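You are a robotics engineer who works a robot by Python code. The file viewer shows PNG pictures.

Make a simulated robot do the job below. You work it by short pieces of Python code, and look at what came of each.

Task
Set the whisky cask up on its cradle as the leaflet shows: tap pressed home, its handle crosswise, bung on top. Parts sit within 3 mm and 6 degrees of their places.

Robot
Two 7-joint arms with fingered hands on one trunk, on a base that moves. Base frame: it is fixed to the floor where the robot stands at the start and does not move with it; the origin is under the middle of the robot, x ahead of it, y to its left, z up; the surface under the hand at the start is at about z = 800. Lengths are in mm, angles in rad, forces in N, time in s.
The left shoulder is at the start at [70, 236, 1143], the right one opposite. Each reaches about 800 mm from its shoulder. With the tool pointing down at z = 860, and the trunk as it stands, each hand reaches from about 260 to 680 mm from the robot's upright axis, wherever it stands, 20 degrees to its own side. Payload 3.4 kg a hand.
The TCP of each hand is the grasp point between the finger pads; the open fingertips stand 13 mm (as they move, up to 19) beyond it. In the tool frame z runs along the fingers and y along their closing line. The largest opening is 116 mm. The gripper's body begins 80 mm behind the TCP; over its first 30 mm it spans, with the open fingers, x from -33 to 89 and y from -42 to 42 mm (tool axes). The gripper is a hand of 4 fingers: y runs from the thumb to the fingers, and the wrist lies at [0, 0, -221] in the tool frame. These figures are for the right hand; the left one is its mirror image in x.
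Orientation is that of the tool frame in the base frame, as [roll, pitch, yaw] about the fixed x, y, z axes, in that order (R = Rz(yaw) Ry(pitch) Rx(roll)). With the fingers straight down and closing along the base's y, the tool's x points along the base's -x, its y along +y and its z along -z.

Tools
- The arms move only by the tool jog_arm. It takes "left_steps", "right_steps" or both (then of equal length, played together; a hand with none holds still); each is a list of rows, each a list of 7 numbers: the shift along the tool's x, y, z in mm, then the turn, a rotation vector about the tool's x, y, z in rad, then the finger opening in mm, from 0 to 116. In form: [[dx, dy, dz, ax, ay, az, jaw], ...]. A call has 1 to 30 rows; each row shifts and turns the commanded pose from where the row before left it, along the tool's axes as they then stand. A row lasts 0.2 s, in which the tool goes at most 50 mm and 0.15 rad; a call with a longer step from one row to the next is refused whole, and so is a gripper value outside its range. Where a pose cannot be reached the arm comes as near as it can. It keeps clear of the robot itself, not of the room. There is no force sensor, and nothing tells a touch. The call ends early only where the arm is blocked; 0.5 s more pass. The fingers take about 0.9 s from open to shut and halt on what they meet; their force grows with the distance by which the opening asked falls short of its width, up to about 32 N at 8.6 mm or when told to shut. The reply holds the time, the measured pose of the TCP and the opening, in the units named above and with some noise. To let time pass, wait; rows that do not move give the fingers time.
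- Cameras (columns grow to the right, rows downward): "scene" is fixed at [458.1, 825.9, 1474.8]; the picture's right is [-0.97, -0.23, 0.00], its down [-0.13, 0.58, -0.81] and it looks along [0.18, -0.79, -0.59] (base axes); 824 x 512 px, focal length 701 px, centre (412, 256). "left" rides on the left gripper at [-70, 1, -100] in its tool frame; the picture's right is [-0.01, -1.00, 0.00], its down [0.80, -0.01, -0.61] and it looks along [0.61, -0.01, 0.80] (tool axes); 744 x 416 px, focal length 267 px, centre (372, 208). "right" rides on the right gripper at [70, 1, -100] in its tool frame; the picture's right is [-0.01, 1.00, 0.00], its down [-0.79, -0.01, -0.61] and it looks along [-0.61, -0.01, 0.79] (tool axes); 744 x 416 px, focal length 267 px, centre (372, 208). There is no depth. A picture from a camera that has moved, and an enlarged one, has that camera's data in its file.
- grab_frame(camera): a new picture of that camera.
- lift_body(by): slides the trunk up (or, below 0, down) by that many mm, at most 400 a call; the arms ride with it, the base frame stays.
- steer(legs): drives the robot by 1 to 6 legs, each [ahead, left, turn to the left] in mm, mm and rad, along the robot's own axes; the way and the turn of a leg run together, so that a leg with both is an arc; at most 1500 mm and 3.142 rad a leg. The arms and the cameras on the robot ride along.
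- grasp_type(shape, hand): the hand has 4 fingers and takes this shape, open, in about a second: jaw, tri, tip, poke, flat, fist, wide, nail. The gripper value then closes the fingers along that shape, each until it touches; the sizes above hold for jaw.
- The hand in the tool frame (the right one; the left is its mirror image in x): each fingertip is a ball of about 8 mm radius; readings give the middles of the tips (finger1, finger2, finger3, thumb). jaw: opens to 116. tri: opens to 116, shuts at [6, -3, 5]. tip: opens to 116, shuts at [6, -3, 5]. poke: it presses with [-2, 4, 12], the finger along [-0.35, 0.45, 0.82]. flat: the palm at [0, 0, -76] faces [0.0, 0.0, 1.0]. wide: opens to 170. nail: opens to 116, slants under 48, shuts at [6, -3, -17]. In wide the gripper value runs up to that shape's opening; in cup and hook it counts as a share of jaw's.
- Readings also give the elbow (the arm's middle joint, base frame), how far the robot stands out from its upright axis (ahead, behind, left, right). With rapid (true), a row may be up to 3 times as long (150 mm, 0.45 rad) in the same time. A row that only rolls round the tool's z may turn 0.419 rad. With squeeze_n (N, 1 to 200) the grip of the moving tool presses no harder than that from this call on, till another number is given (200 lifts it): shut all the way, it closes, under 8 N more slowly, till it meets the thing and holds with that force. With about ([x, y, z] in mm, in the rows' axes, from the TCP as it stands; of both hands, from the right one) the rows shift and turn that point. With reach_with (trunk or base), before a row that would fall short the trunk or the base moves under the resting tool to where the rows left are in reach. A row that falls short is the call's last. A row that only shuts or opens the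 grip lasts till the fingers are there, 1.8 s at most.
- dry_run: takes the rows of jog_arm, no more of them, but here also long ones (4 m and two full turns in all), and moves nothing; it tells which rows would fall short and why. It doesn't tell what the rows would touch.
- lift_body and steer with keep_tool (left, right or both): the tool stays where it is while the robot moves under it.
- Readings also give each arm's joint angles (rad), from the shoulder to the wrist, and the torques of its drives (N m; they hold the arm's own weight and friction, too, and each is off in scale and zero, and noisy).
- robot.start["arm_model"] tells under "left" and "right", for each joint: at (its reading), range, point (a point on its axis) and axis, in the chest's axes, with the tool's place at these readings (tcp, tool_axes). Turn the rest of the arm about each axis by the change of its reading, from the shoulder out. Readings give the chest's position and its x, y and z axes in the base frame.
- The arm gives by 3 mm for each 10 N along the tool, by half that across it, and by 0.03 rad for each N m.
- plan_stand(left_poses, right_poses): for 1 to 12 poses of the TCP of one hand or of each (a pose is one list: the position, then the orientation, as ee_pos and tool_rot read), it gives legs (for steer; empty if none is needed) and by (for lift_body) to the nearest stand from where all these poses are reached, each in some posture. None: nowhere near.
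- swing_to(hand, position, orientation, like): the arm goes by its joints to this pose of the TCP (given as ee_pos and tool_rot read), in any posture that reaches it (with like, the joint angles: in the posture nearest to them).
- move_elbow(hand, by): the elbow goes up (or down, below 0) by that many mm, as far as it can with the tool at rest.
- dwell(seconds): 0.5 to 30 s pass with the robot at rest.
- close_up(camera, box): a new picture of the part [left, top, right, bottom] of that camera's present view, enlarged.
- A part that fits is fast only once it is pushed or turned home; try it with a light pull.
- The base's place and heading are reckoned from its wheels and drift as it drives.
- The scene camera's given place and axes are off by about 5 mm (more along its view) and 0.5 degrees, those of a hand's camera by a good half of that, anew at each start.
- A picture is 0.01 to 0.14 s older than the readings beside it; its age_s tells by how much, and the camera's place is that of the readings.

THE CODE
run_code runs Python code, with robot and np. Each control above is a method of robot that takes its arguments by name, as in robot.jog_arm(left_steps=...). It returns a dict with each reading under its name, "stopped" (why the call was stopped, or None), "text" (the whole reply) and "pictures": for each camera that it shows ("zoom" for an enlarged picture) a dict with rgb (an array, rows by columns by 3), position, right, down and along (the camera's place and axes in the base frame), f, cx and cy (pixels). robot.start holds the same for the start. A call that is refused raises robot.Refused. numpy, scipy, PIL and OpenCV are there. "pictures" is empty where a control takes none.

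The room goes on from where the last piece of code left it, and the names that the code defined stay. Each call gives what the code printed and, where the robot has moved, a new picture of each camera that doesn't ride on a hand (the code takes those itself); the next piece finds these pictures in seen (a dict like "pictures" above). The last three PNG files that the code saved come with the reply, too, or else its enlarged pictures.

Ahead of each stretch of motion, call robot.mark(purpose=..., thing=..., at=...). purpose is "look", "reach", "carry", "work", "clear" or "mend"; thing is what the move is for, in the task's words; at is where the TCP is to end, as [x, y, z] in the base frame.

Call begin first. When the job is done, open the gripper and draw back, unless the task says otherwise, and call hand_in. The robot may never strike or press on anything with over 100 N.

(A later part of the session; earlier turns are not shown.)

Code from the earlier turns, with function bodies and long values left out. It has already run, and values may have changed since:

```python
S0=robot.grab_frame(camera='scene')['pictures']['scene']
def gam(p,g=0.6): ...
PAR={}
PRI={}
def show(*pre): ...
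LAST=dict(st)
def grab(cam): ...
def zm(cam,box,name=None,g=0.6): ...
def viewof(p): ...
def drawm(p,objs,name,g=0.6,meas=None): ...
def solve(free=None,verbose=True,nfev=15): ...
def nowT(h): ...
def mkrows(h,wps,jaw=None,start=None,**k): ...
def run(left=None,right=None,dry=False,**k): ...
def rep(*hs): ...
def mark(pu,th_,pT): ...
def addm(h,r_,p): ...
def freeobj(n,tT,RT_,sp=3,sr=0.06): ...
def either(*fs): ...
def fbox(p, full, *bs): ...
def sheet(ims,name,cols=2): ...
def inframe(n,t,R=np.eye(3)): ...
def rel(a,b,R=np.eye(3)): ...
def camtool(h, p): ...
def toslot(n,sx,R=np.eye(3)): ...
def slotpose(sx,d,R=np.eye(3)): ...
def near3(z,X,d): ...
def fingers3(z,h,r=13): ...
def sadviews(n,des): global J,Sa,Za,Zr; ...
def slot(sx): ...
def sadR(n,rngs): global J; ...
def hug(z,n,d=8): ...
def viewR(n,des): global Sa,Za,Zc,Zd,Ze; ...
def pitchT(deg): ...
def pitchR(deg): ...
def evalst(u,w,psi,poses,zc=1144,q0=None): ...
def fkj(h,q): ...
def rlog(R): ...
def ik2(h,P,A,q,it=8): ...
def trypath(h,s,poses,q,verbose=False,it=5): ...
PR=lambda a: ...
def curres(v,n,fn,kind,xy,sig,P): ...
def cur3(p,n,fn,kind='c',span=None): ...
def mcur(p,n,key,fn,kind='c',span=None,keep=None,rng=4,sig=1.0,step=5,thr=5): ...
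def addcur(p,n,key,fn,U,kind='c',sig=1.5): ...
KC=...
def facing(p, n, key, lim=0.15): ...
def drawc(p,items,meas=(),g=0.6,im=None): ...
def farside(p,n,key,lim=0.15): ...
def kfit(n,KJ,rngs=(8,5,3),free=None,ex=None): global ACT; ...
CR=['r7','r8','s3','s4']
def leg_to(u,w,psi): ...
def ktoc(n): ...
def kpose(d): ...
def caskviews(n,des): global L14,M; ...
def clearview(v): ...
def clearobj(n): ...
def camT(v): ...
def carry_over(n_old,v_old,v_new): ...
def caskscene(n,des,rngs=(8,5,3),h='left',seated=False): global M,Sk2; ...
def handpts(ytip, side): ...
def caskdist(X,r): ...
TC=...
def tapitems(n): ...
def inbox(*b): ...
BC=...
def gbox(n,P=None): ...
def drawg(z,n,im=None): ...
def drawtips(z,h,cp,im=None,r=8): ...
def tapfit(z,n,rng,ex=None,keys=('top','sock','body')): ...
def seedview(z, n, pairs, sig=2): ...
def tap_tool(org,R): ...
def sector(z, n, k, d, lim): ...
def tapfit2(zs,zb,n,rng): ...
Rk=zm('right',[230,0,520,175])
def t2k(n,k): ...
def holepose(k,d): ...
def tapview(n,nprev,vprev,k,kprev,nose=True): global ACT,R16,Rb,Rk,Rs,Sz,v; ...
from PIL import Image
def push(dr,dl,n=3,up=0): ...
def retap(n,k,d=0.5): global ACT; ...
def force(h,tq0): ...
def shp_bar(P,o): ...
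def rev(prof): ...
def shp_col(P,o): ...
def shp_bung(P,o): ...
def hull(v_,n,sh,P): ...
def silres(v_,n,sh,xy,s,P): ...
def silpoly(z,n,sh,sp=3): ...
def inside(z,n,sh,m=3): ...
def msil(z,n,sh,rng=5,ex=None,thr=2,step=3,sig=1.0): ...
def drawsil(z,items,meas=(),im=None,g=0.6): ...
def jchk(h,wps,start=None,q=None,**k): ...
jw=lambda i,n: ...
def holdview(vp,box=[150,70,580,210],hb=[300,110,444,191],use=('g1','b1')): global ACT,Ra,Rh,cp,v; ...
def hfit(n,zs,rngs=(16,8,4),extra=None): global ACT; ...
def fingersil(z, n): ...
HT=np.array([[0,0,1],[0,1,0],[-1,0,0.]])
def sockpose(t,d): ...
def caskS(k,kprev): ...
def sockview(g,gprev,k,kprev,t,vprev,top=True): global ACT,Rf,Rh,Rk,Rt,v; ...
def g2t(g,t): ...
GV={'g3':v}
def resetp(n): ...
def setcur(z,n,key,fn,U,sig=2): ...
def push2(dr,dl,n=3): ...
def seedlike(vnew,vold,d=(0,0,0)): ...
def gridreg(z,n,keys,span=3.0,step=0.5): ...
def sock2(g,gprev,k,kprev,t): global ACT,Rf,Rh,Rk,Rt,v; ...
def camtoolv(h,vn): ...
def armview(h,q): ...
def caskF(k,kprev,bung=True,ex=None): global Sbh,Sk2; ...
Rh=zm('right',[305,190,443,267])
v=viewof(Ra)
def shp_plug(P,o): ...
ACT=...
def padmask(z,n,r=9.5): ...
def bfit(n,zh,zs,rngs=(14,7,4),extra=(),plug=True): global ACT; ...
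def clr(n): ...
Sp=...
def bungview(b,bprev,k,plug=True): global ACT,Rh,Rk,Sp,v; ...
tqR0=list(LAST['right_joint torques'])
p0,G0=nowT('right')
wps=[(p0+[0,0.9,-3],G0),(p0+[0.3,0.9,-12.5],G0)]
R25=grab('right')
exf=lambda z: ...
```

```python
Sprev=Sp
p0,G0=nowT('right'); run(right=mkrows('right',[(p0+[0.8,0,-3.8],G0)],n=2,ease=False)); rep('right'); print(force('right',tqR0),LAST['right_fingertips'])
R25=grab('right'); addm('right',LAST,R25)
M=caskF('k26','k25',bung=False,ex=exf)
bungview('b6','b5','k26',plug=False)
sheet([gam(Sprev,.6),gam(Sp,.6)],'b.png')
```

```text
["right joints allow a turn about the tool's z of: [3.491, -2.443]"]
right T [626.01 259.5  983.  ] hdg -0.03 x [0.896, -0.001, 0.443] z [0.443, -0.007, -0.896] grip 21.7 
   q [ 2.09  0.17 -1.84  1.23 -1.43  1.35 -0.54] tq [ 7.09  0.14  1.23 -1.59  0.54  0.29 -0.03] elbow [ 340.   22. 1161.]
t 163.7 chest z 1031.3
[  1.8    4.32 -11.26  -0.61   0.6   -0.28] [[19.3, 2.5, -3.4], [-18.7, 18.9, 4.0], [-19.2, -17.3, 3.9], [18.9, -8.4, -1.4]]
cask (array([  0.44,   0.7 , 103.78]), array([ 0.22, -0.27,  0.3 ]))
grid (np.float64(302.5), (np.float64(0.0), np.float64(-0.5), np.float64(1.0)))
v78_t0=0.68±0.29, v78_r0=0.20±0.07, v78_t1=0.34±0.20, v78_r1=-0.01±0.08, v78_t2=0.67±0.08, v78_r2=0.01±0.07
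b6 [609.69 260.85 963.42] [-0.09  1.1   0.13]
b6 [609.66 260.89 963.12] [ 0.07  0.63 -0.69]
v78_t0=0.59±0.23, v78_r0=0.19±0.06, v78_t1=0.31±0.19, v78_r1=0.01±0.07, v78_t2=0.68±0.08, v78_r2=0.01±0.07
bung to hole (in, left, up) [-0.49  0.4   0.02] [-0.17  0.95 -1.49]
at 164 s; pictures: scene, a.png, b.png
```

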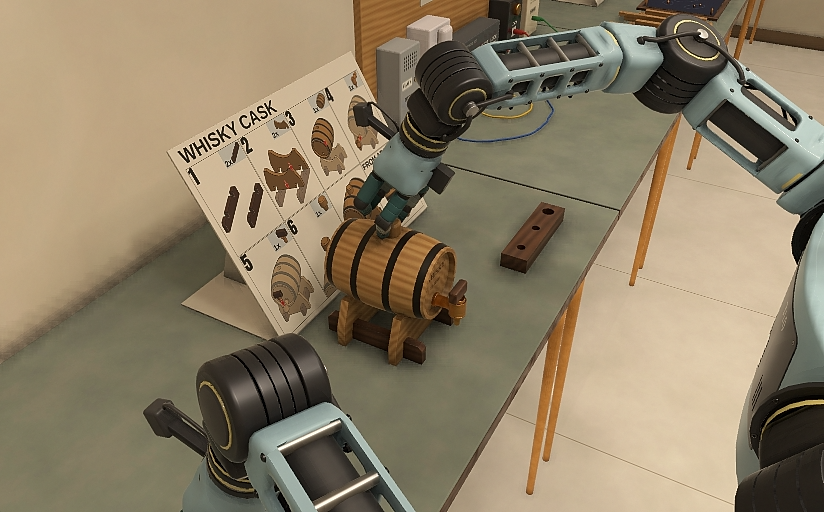

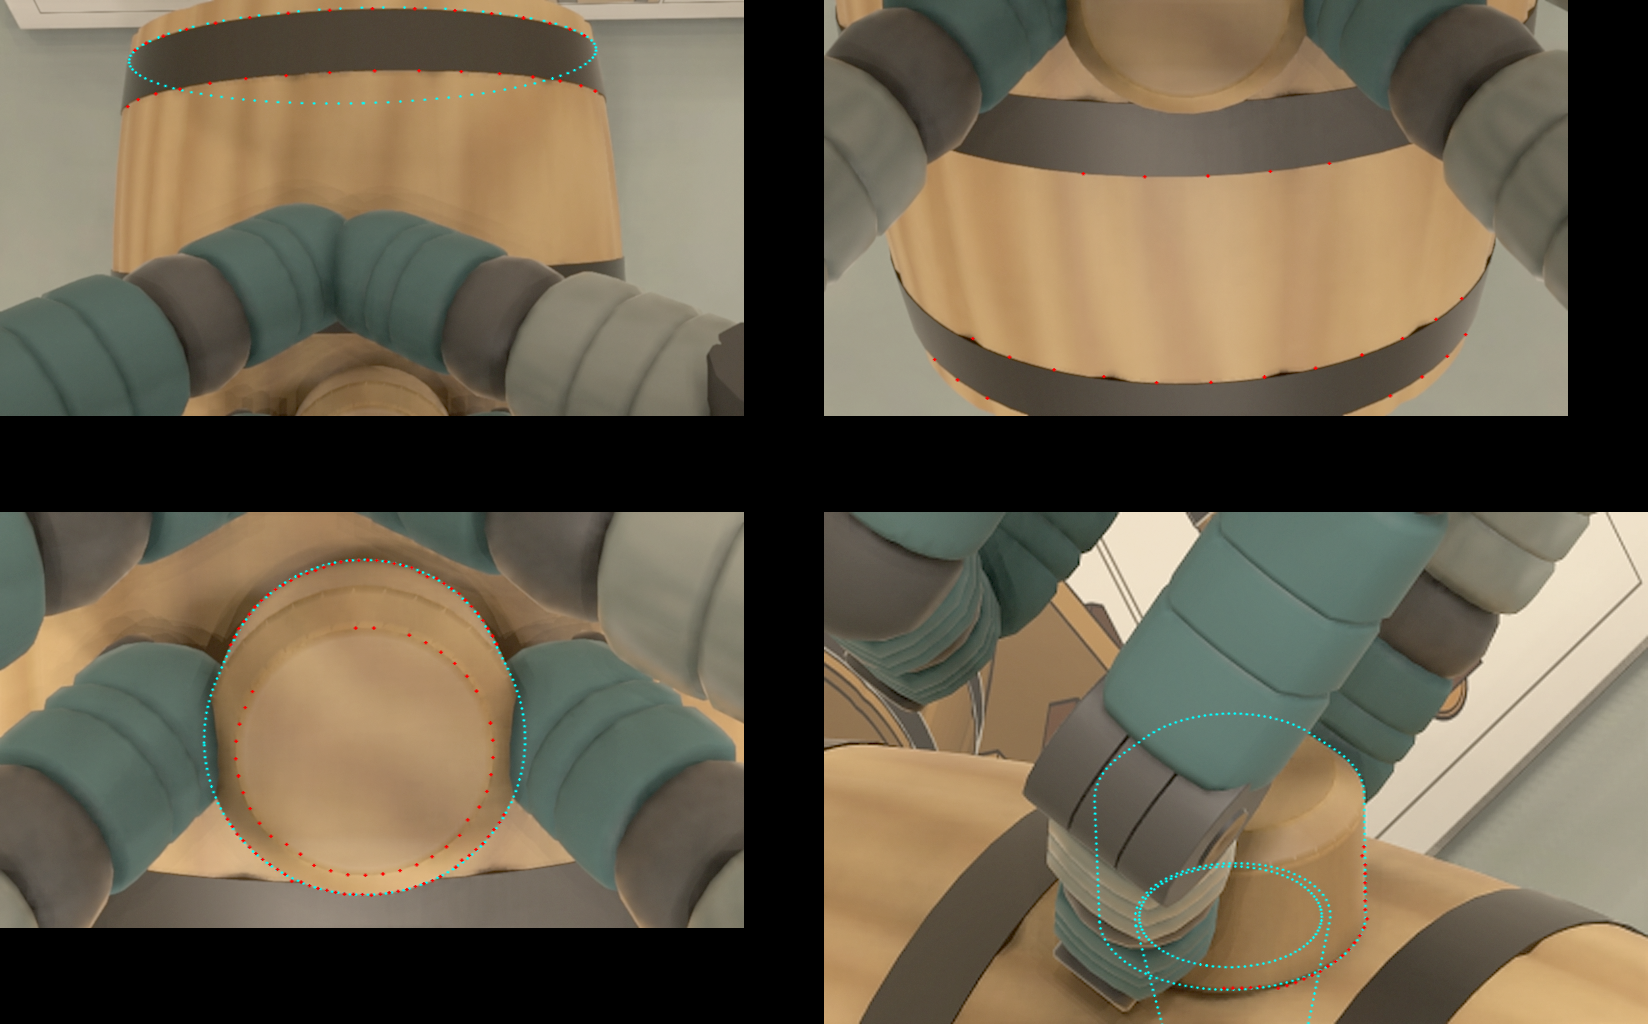

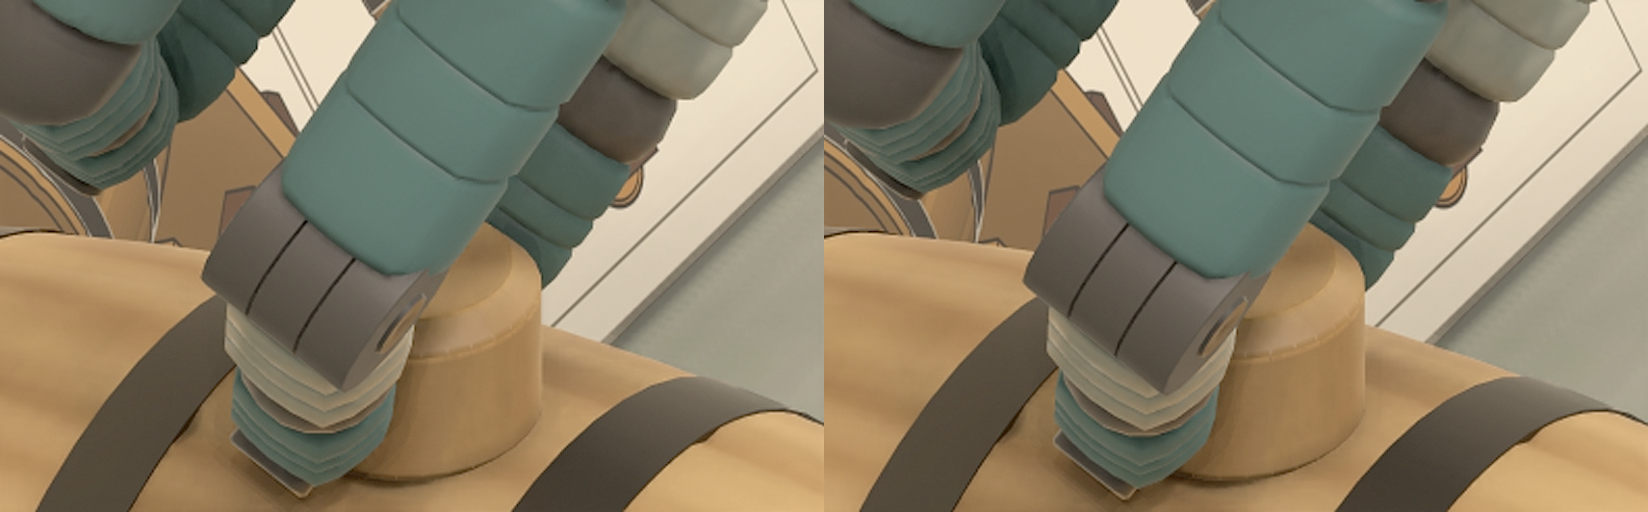

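```python
p0,G0=nowT('right'); rest=np.array([550,60,1030.])
mark('clear','bung',rest)
run(right=mkrows('right',[(p0+[-1.0,0,5.0],G0)],n=2,ease=False)+[[0,0,0,0,0,0,52]]); print(LAST['right_fingertips'])
p0,G0=nowT('right')
if LAST['right_grip_width']>46:
    wps=[(p0+[-2,0,32],G0),(p0+[-18,-50,52],G0),(rest,G0)]
    run(right=mkrows('right',wps,jaw=lambda i,n:min(90,52+i*10))); rep()
    R26=grab('right'); addm('right',LAST,R26); Image.fromarray(gam(R26,0.7)).resize((1488,832)).save('r.png')
    Sq=zm('scene',[270,195,550,372],'q.png',g=0.7)
```

```text
["right joints allow a turn about the tool's z of: [3.84, -2.443]"]
[[19.1, 33.3, 4.1], [-18.6, 35.0, 4.9], [-18.4, -34.4, 4.6], [19.3, -34.1, 5.5]]
["right joints allow a turn about the tool's z of: [3.665, -2.269]"]
left T [520.39 685.82 921.  ] hdg -179.21 x [-0.951, -0.013, -0.309] z [0.309, 0.007, -0.951] grip 141.6 
   q [ 2.1   1.4  -1.84  1.81 -1.55  1.51 -1.15] tq [ 7.32 -4.36  7.16 -0.32 -0.22 -0.07  0.03] elbow [ 170.  778. 1064.]
right T [ 547.38   59.27 1030.1 ] hdg 0.14 x [0.896, 0.002, 0.445] z [0.445, -0.007, -0.896] grip 89.7 
   q [ 2.33  0.89 -1.87  1.81 -1.4   1.47 -0.69] tq [10.67 -3.67  4.42 -4.19 -0.46 -0.24 -0.02] elbow [ 240. -153. 1157.]
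t 168.2 chest z 1029.8
at 168 s; pictures: scene, r.png, q.png
```

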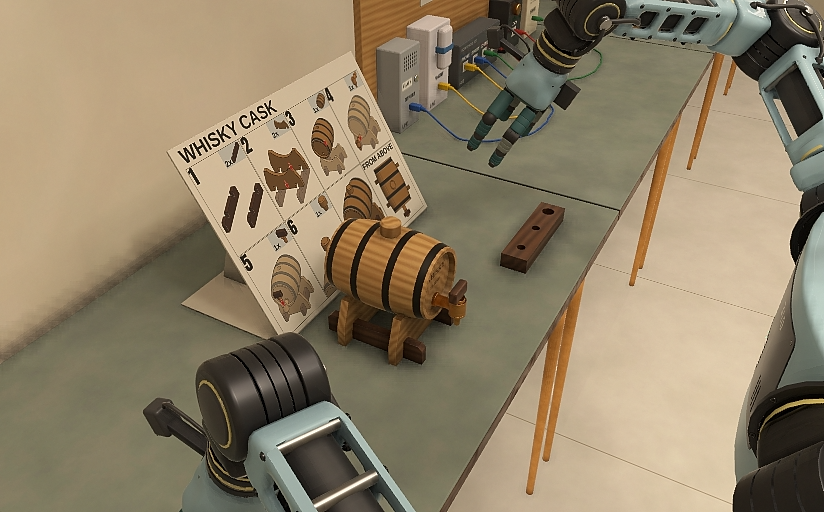

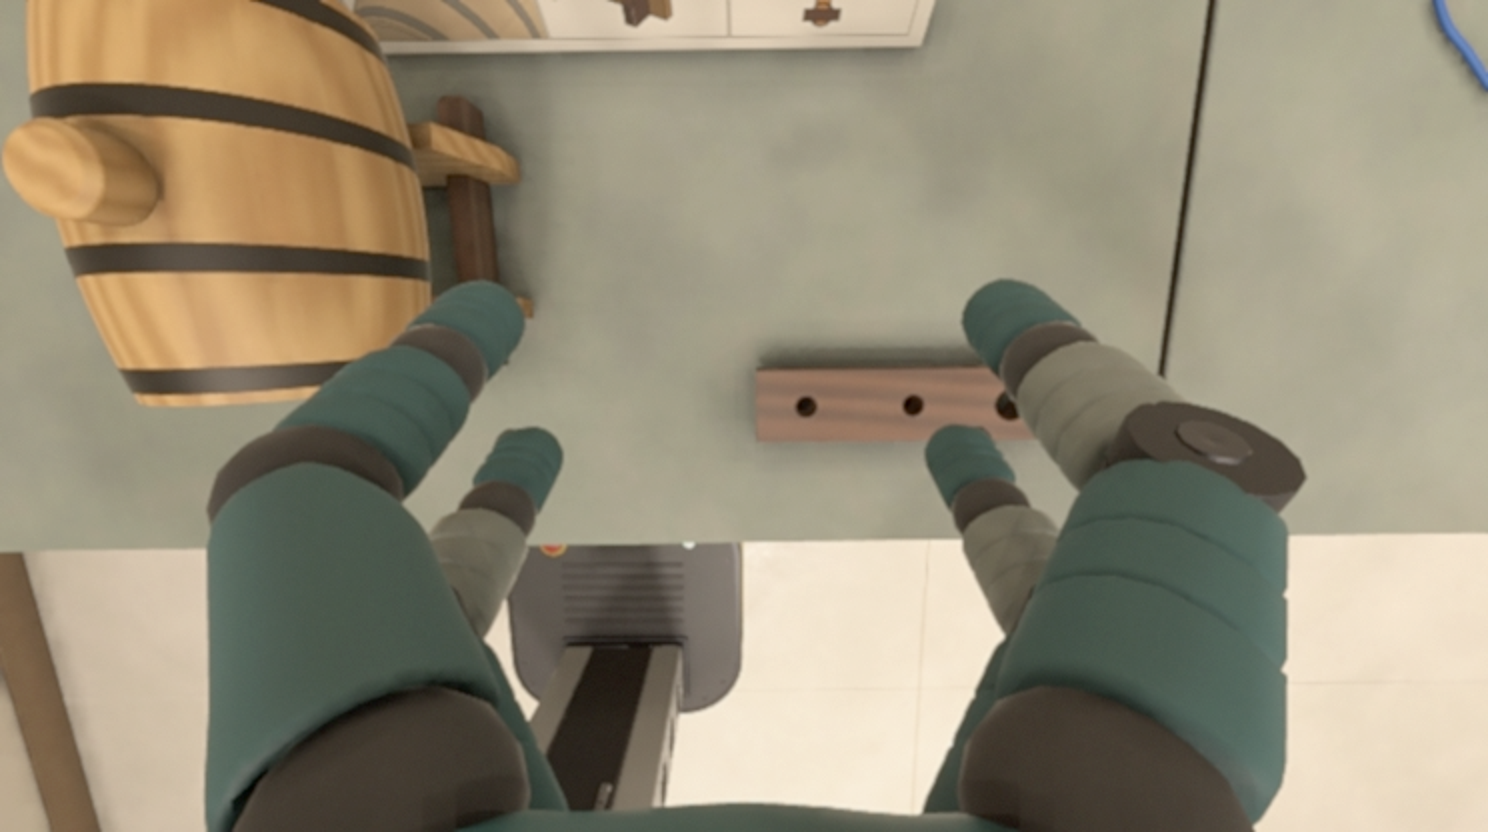

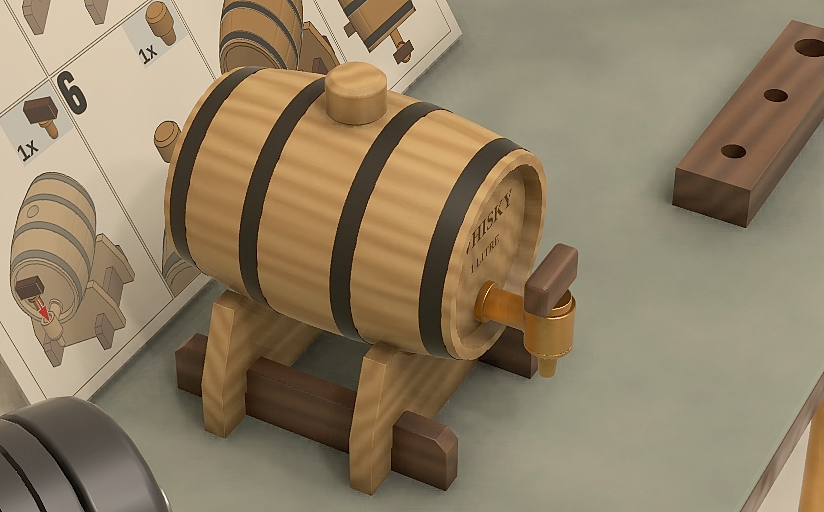

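```python
exb=lambda z:fbox(z,S0,(376,210,406,240))
M=caskF('k27','k26',bung=False,ex=exb)
St=zm('scene',[420,274,490,330]); Sb=zm('scene',[362,210,420,246]); Sc=zm('scene',[322,285,459,370])
freeobj('tN',*holepose('k27',[0,0,0]),sp=1,sr=0.03); freeobj('gN',*sockpose('tN',0),sp=1,sr=0.05); freeobj('bN',*inframe('k27',[57.3,0,0],HT),sp=1,sr=0.03)
i1=drawc(St,[('tN',TC[q]) for q in ('top','cone','end','fl0','fl')],im=drawsil(St,[('gN',shp_bar),('gN',shp_col)]))
i2=drawc(Sb,[('bN',BC['top'])],im=drawsil(Sb,[('bN',shp_bung)]))
i3=drawm(Sc,CR,None)
i4=gam(zm('scene',[335,140,435,232]),0.7)
sheet([i1,i2,i3,i4],'a.png')
for rng in (8,4):
    msil(St,'gN',shp_bar,rng); msil(Sb,'bN',shp_bung,rng); ACT=['gN','bN']; solve(free=('gN_','bN_'),verbose=False); ACT=None
print('handle',g2t('gN','tN')); t,R=rel('k27','bN',HT); print('bung',HT.T@(t-[57.3,0,0]),HT.T@R)
Rc_=zm('right',[170,35,290,125]); Rl=zm('right',[250,0,470,40])
sheet([gam(Rc_,.6),gam(zm('scene',[428,284,470,318]),.6)],'b.png')
```

```text
cask (array([  0.41,   0.72, 103.79]), array([ 0.22, -0.23,  0.31]))
handle (array([ 0.25, -0.09,  0.16]), array([ 0.22,  0.56, -0.06]))
bung [-0.17 -0.04 -0.4 ] [-0.26  0.05  0.06]
at 168 s; pictures: a.png, b.png
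```

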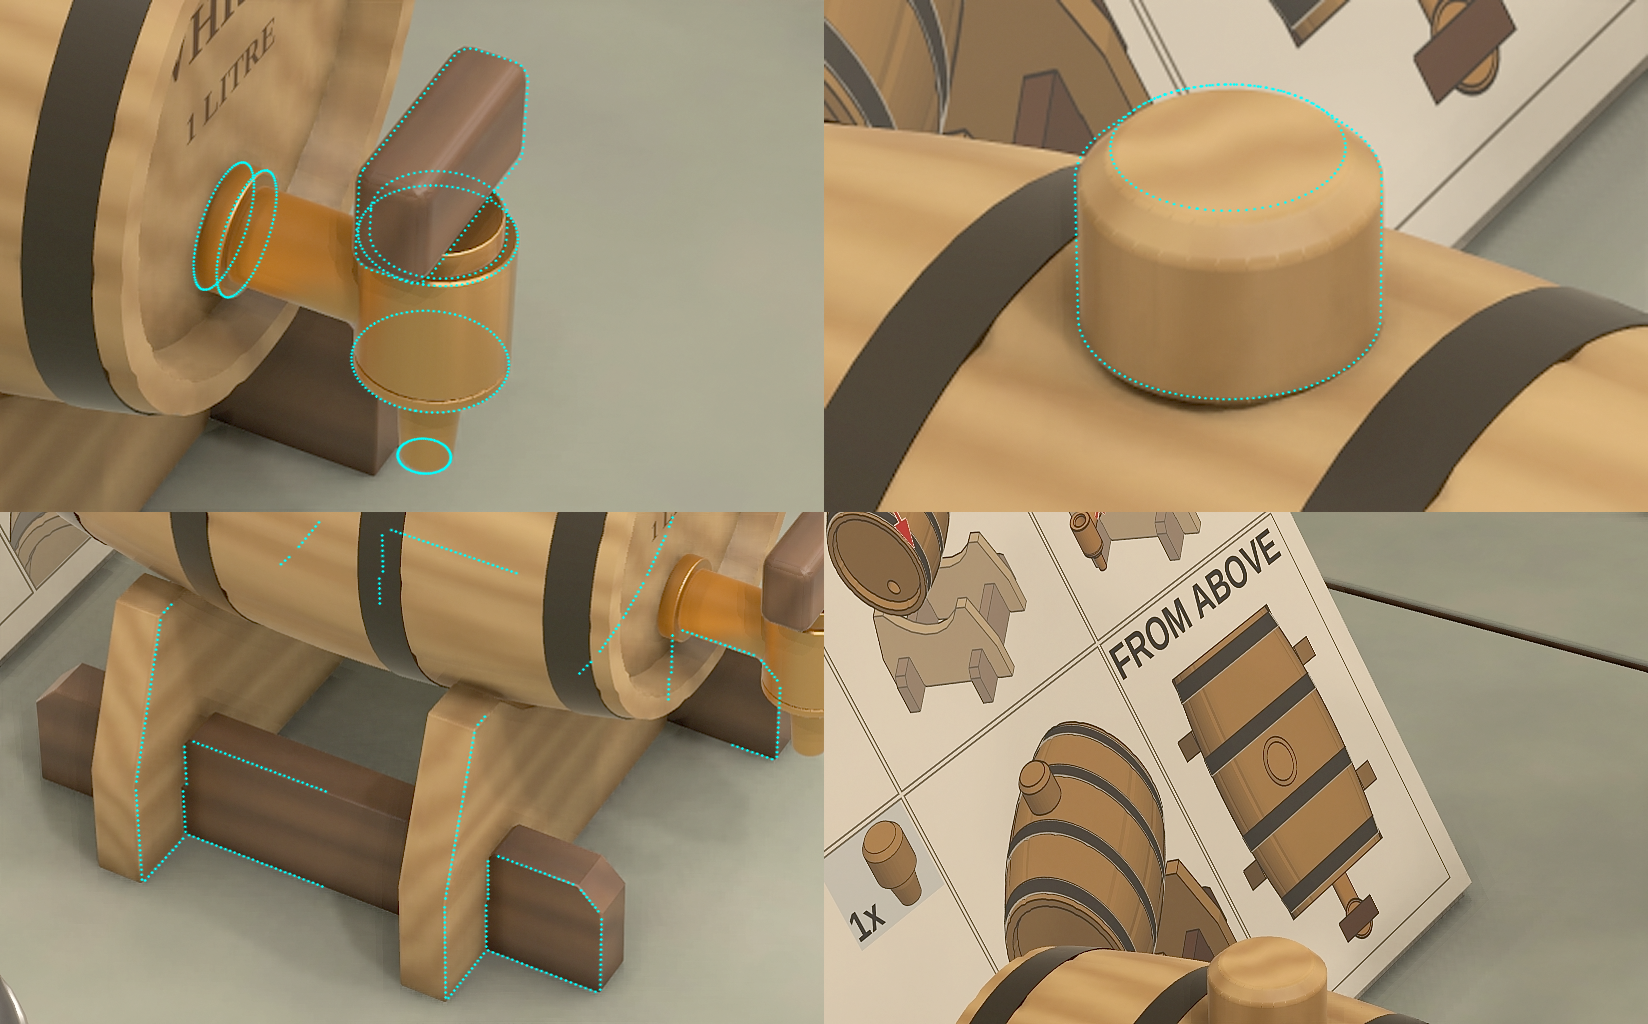

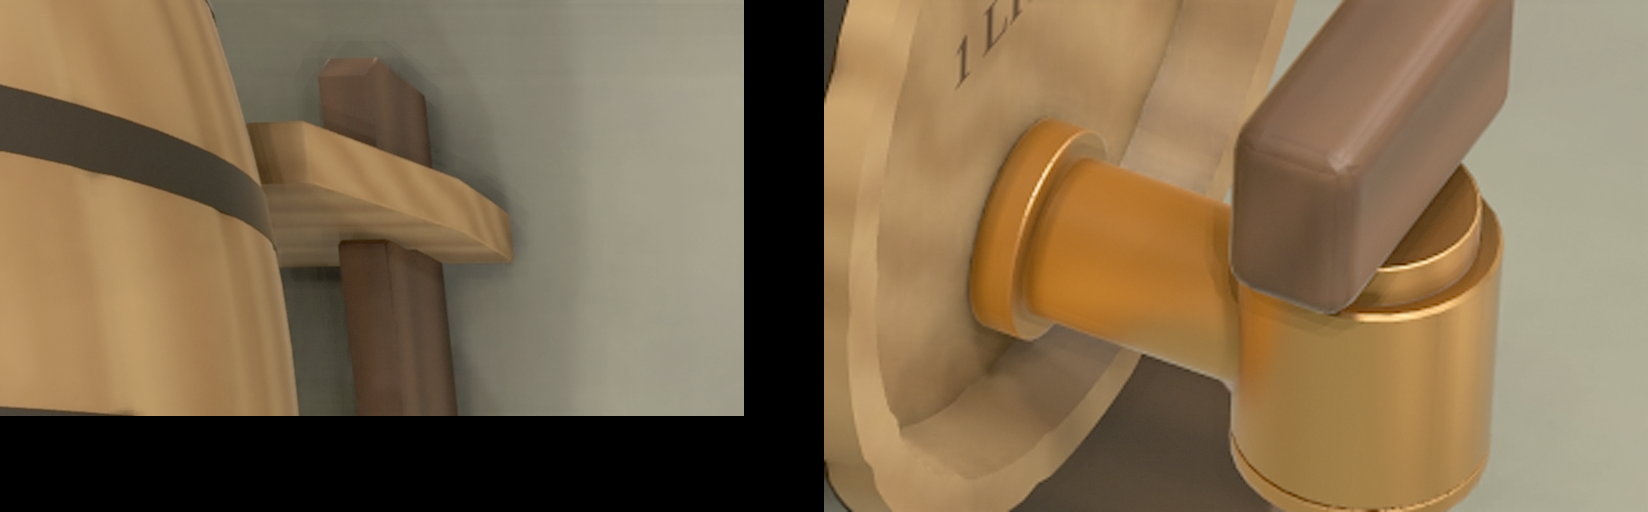

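Request:
hand_in()

```text
Handed in.
```

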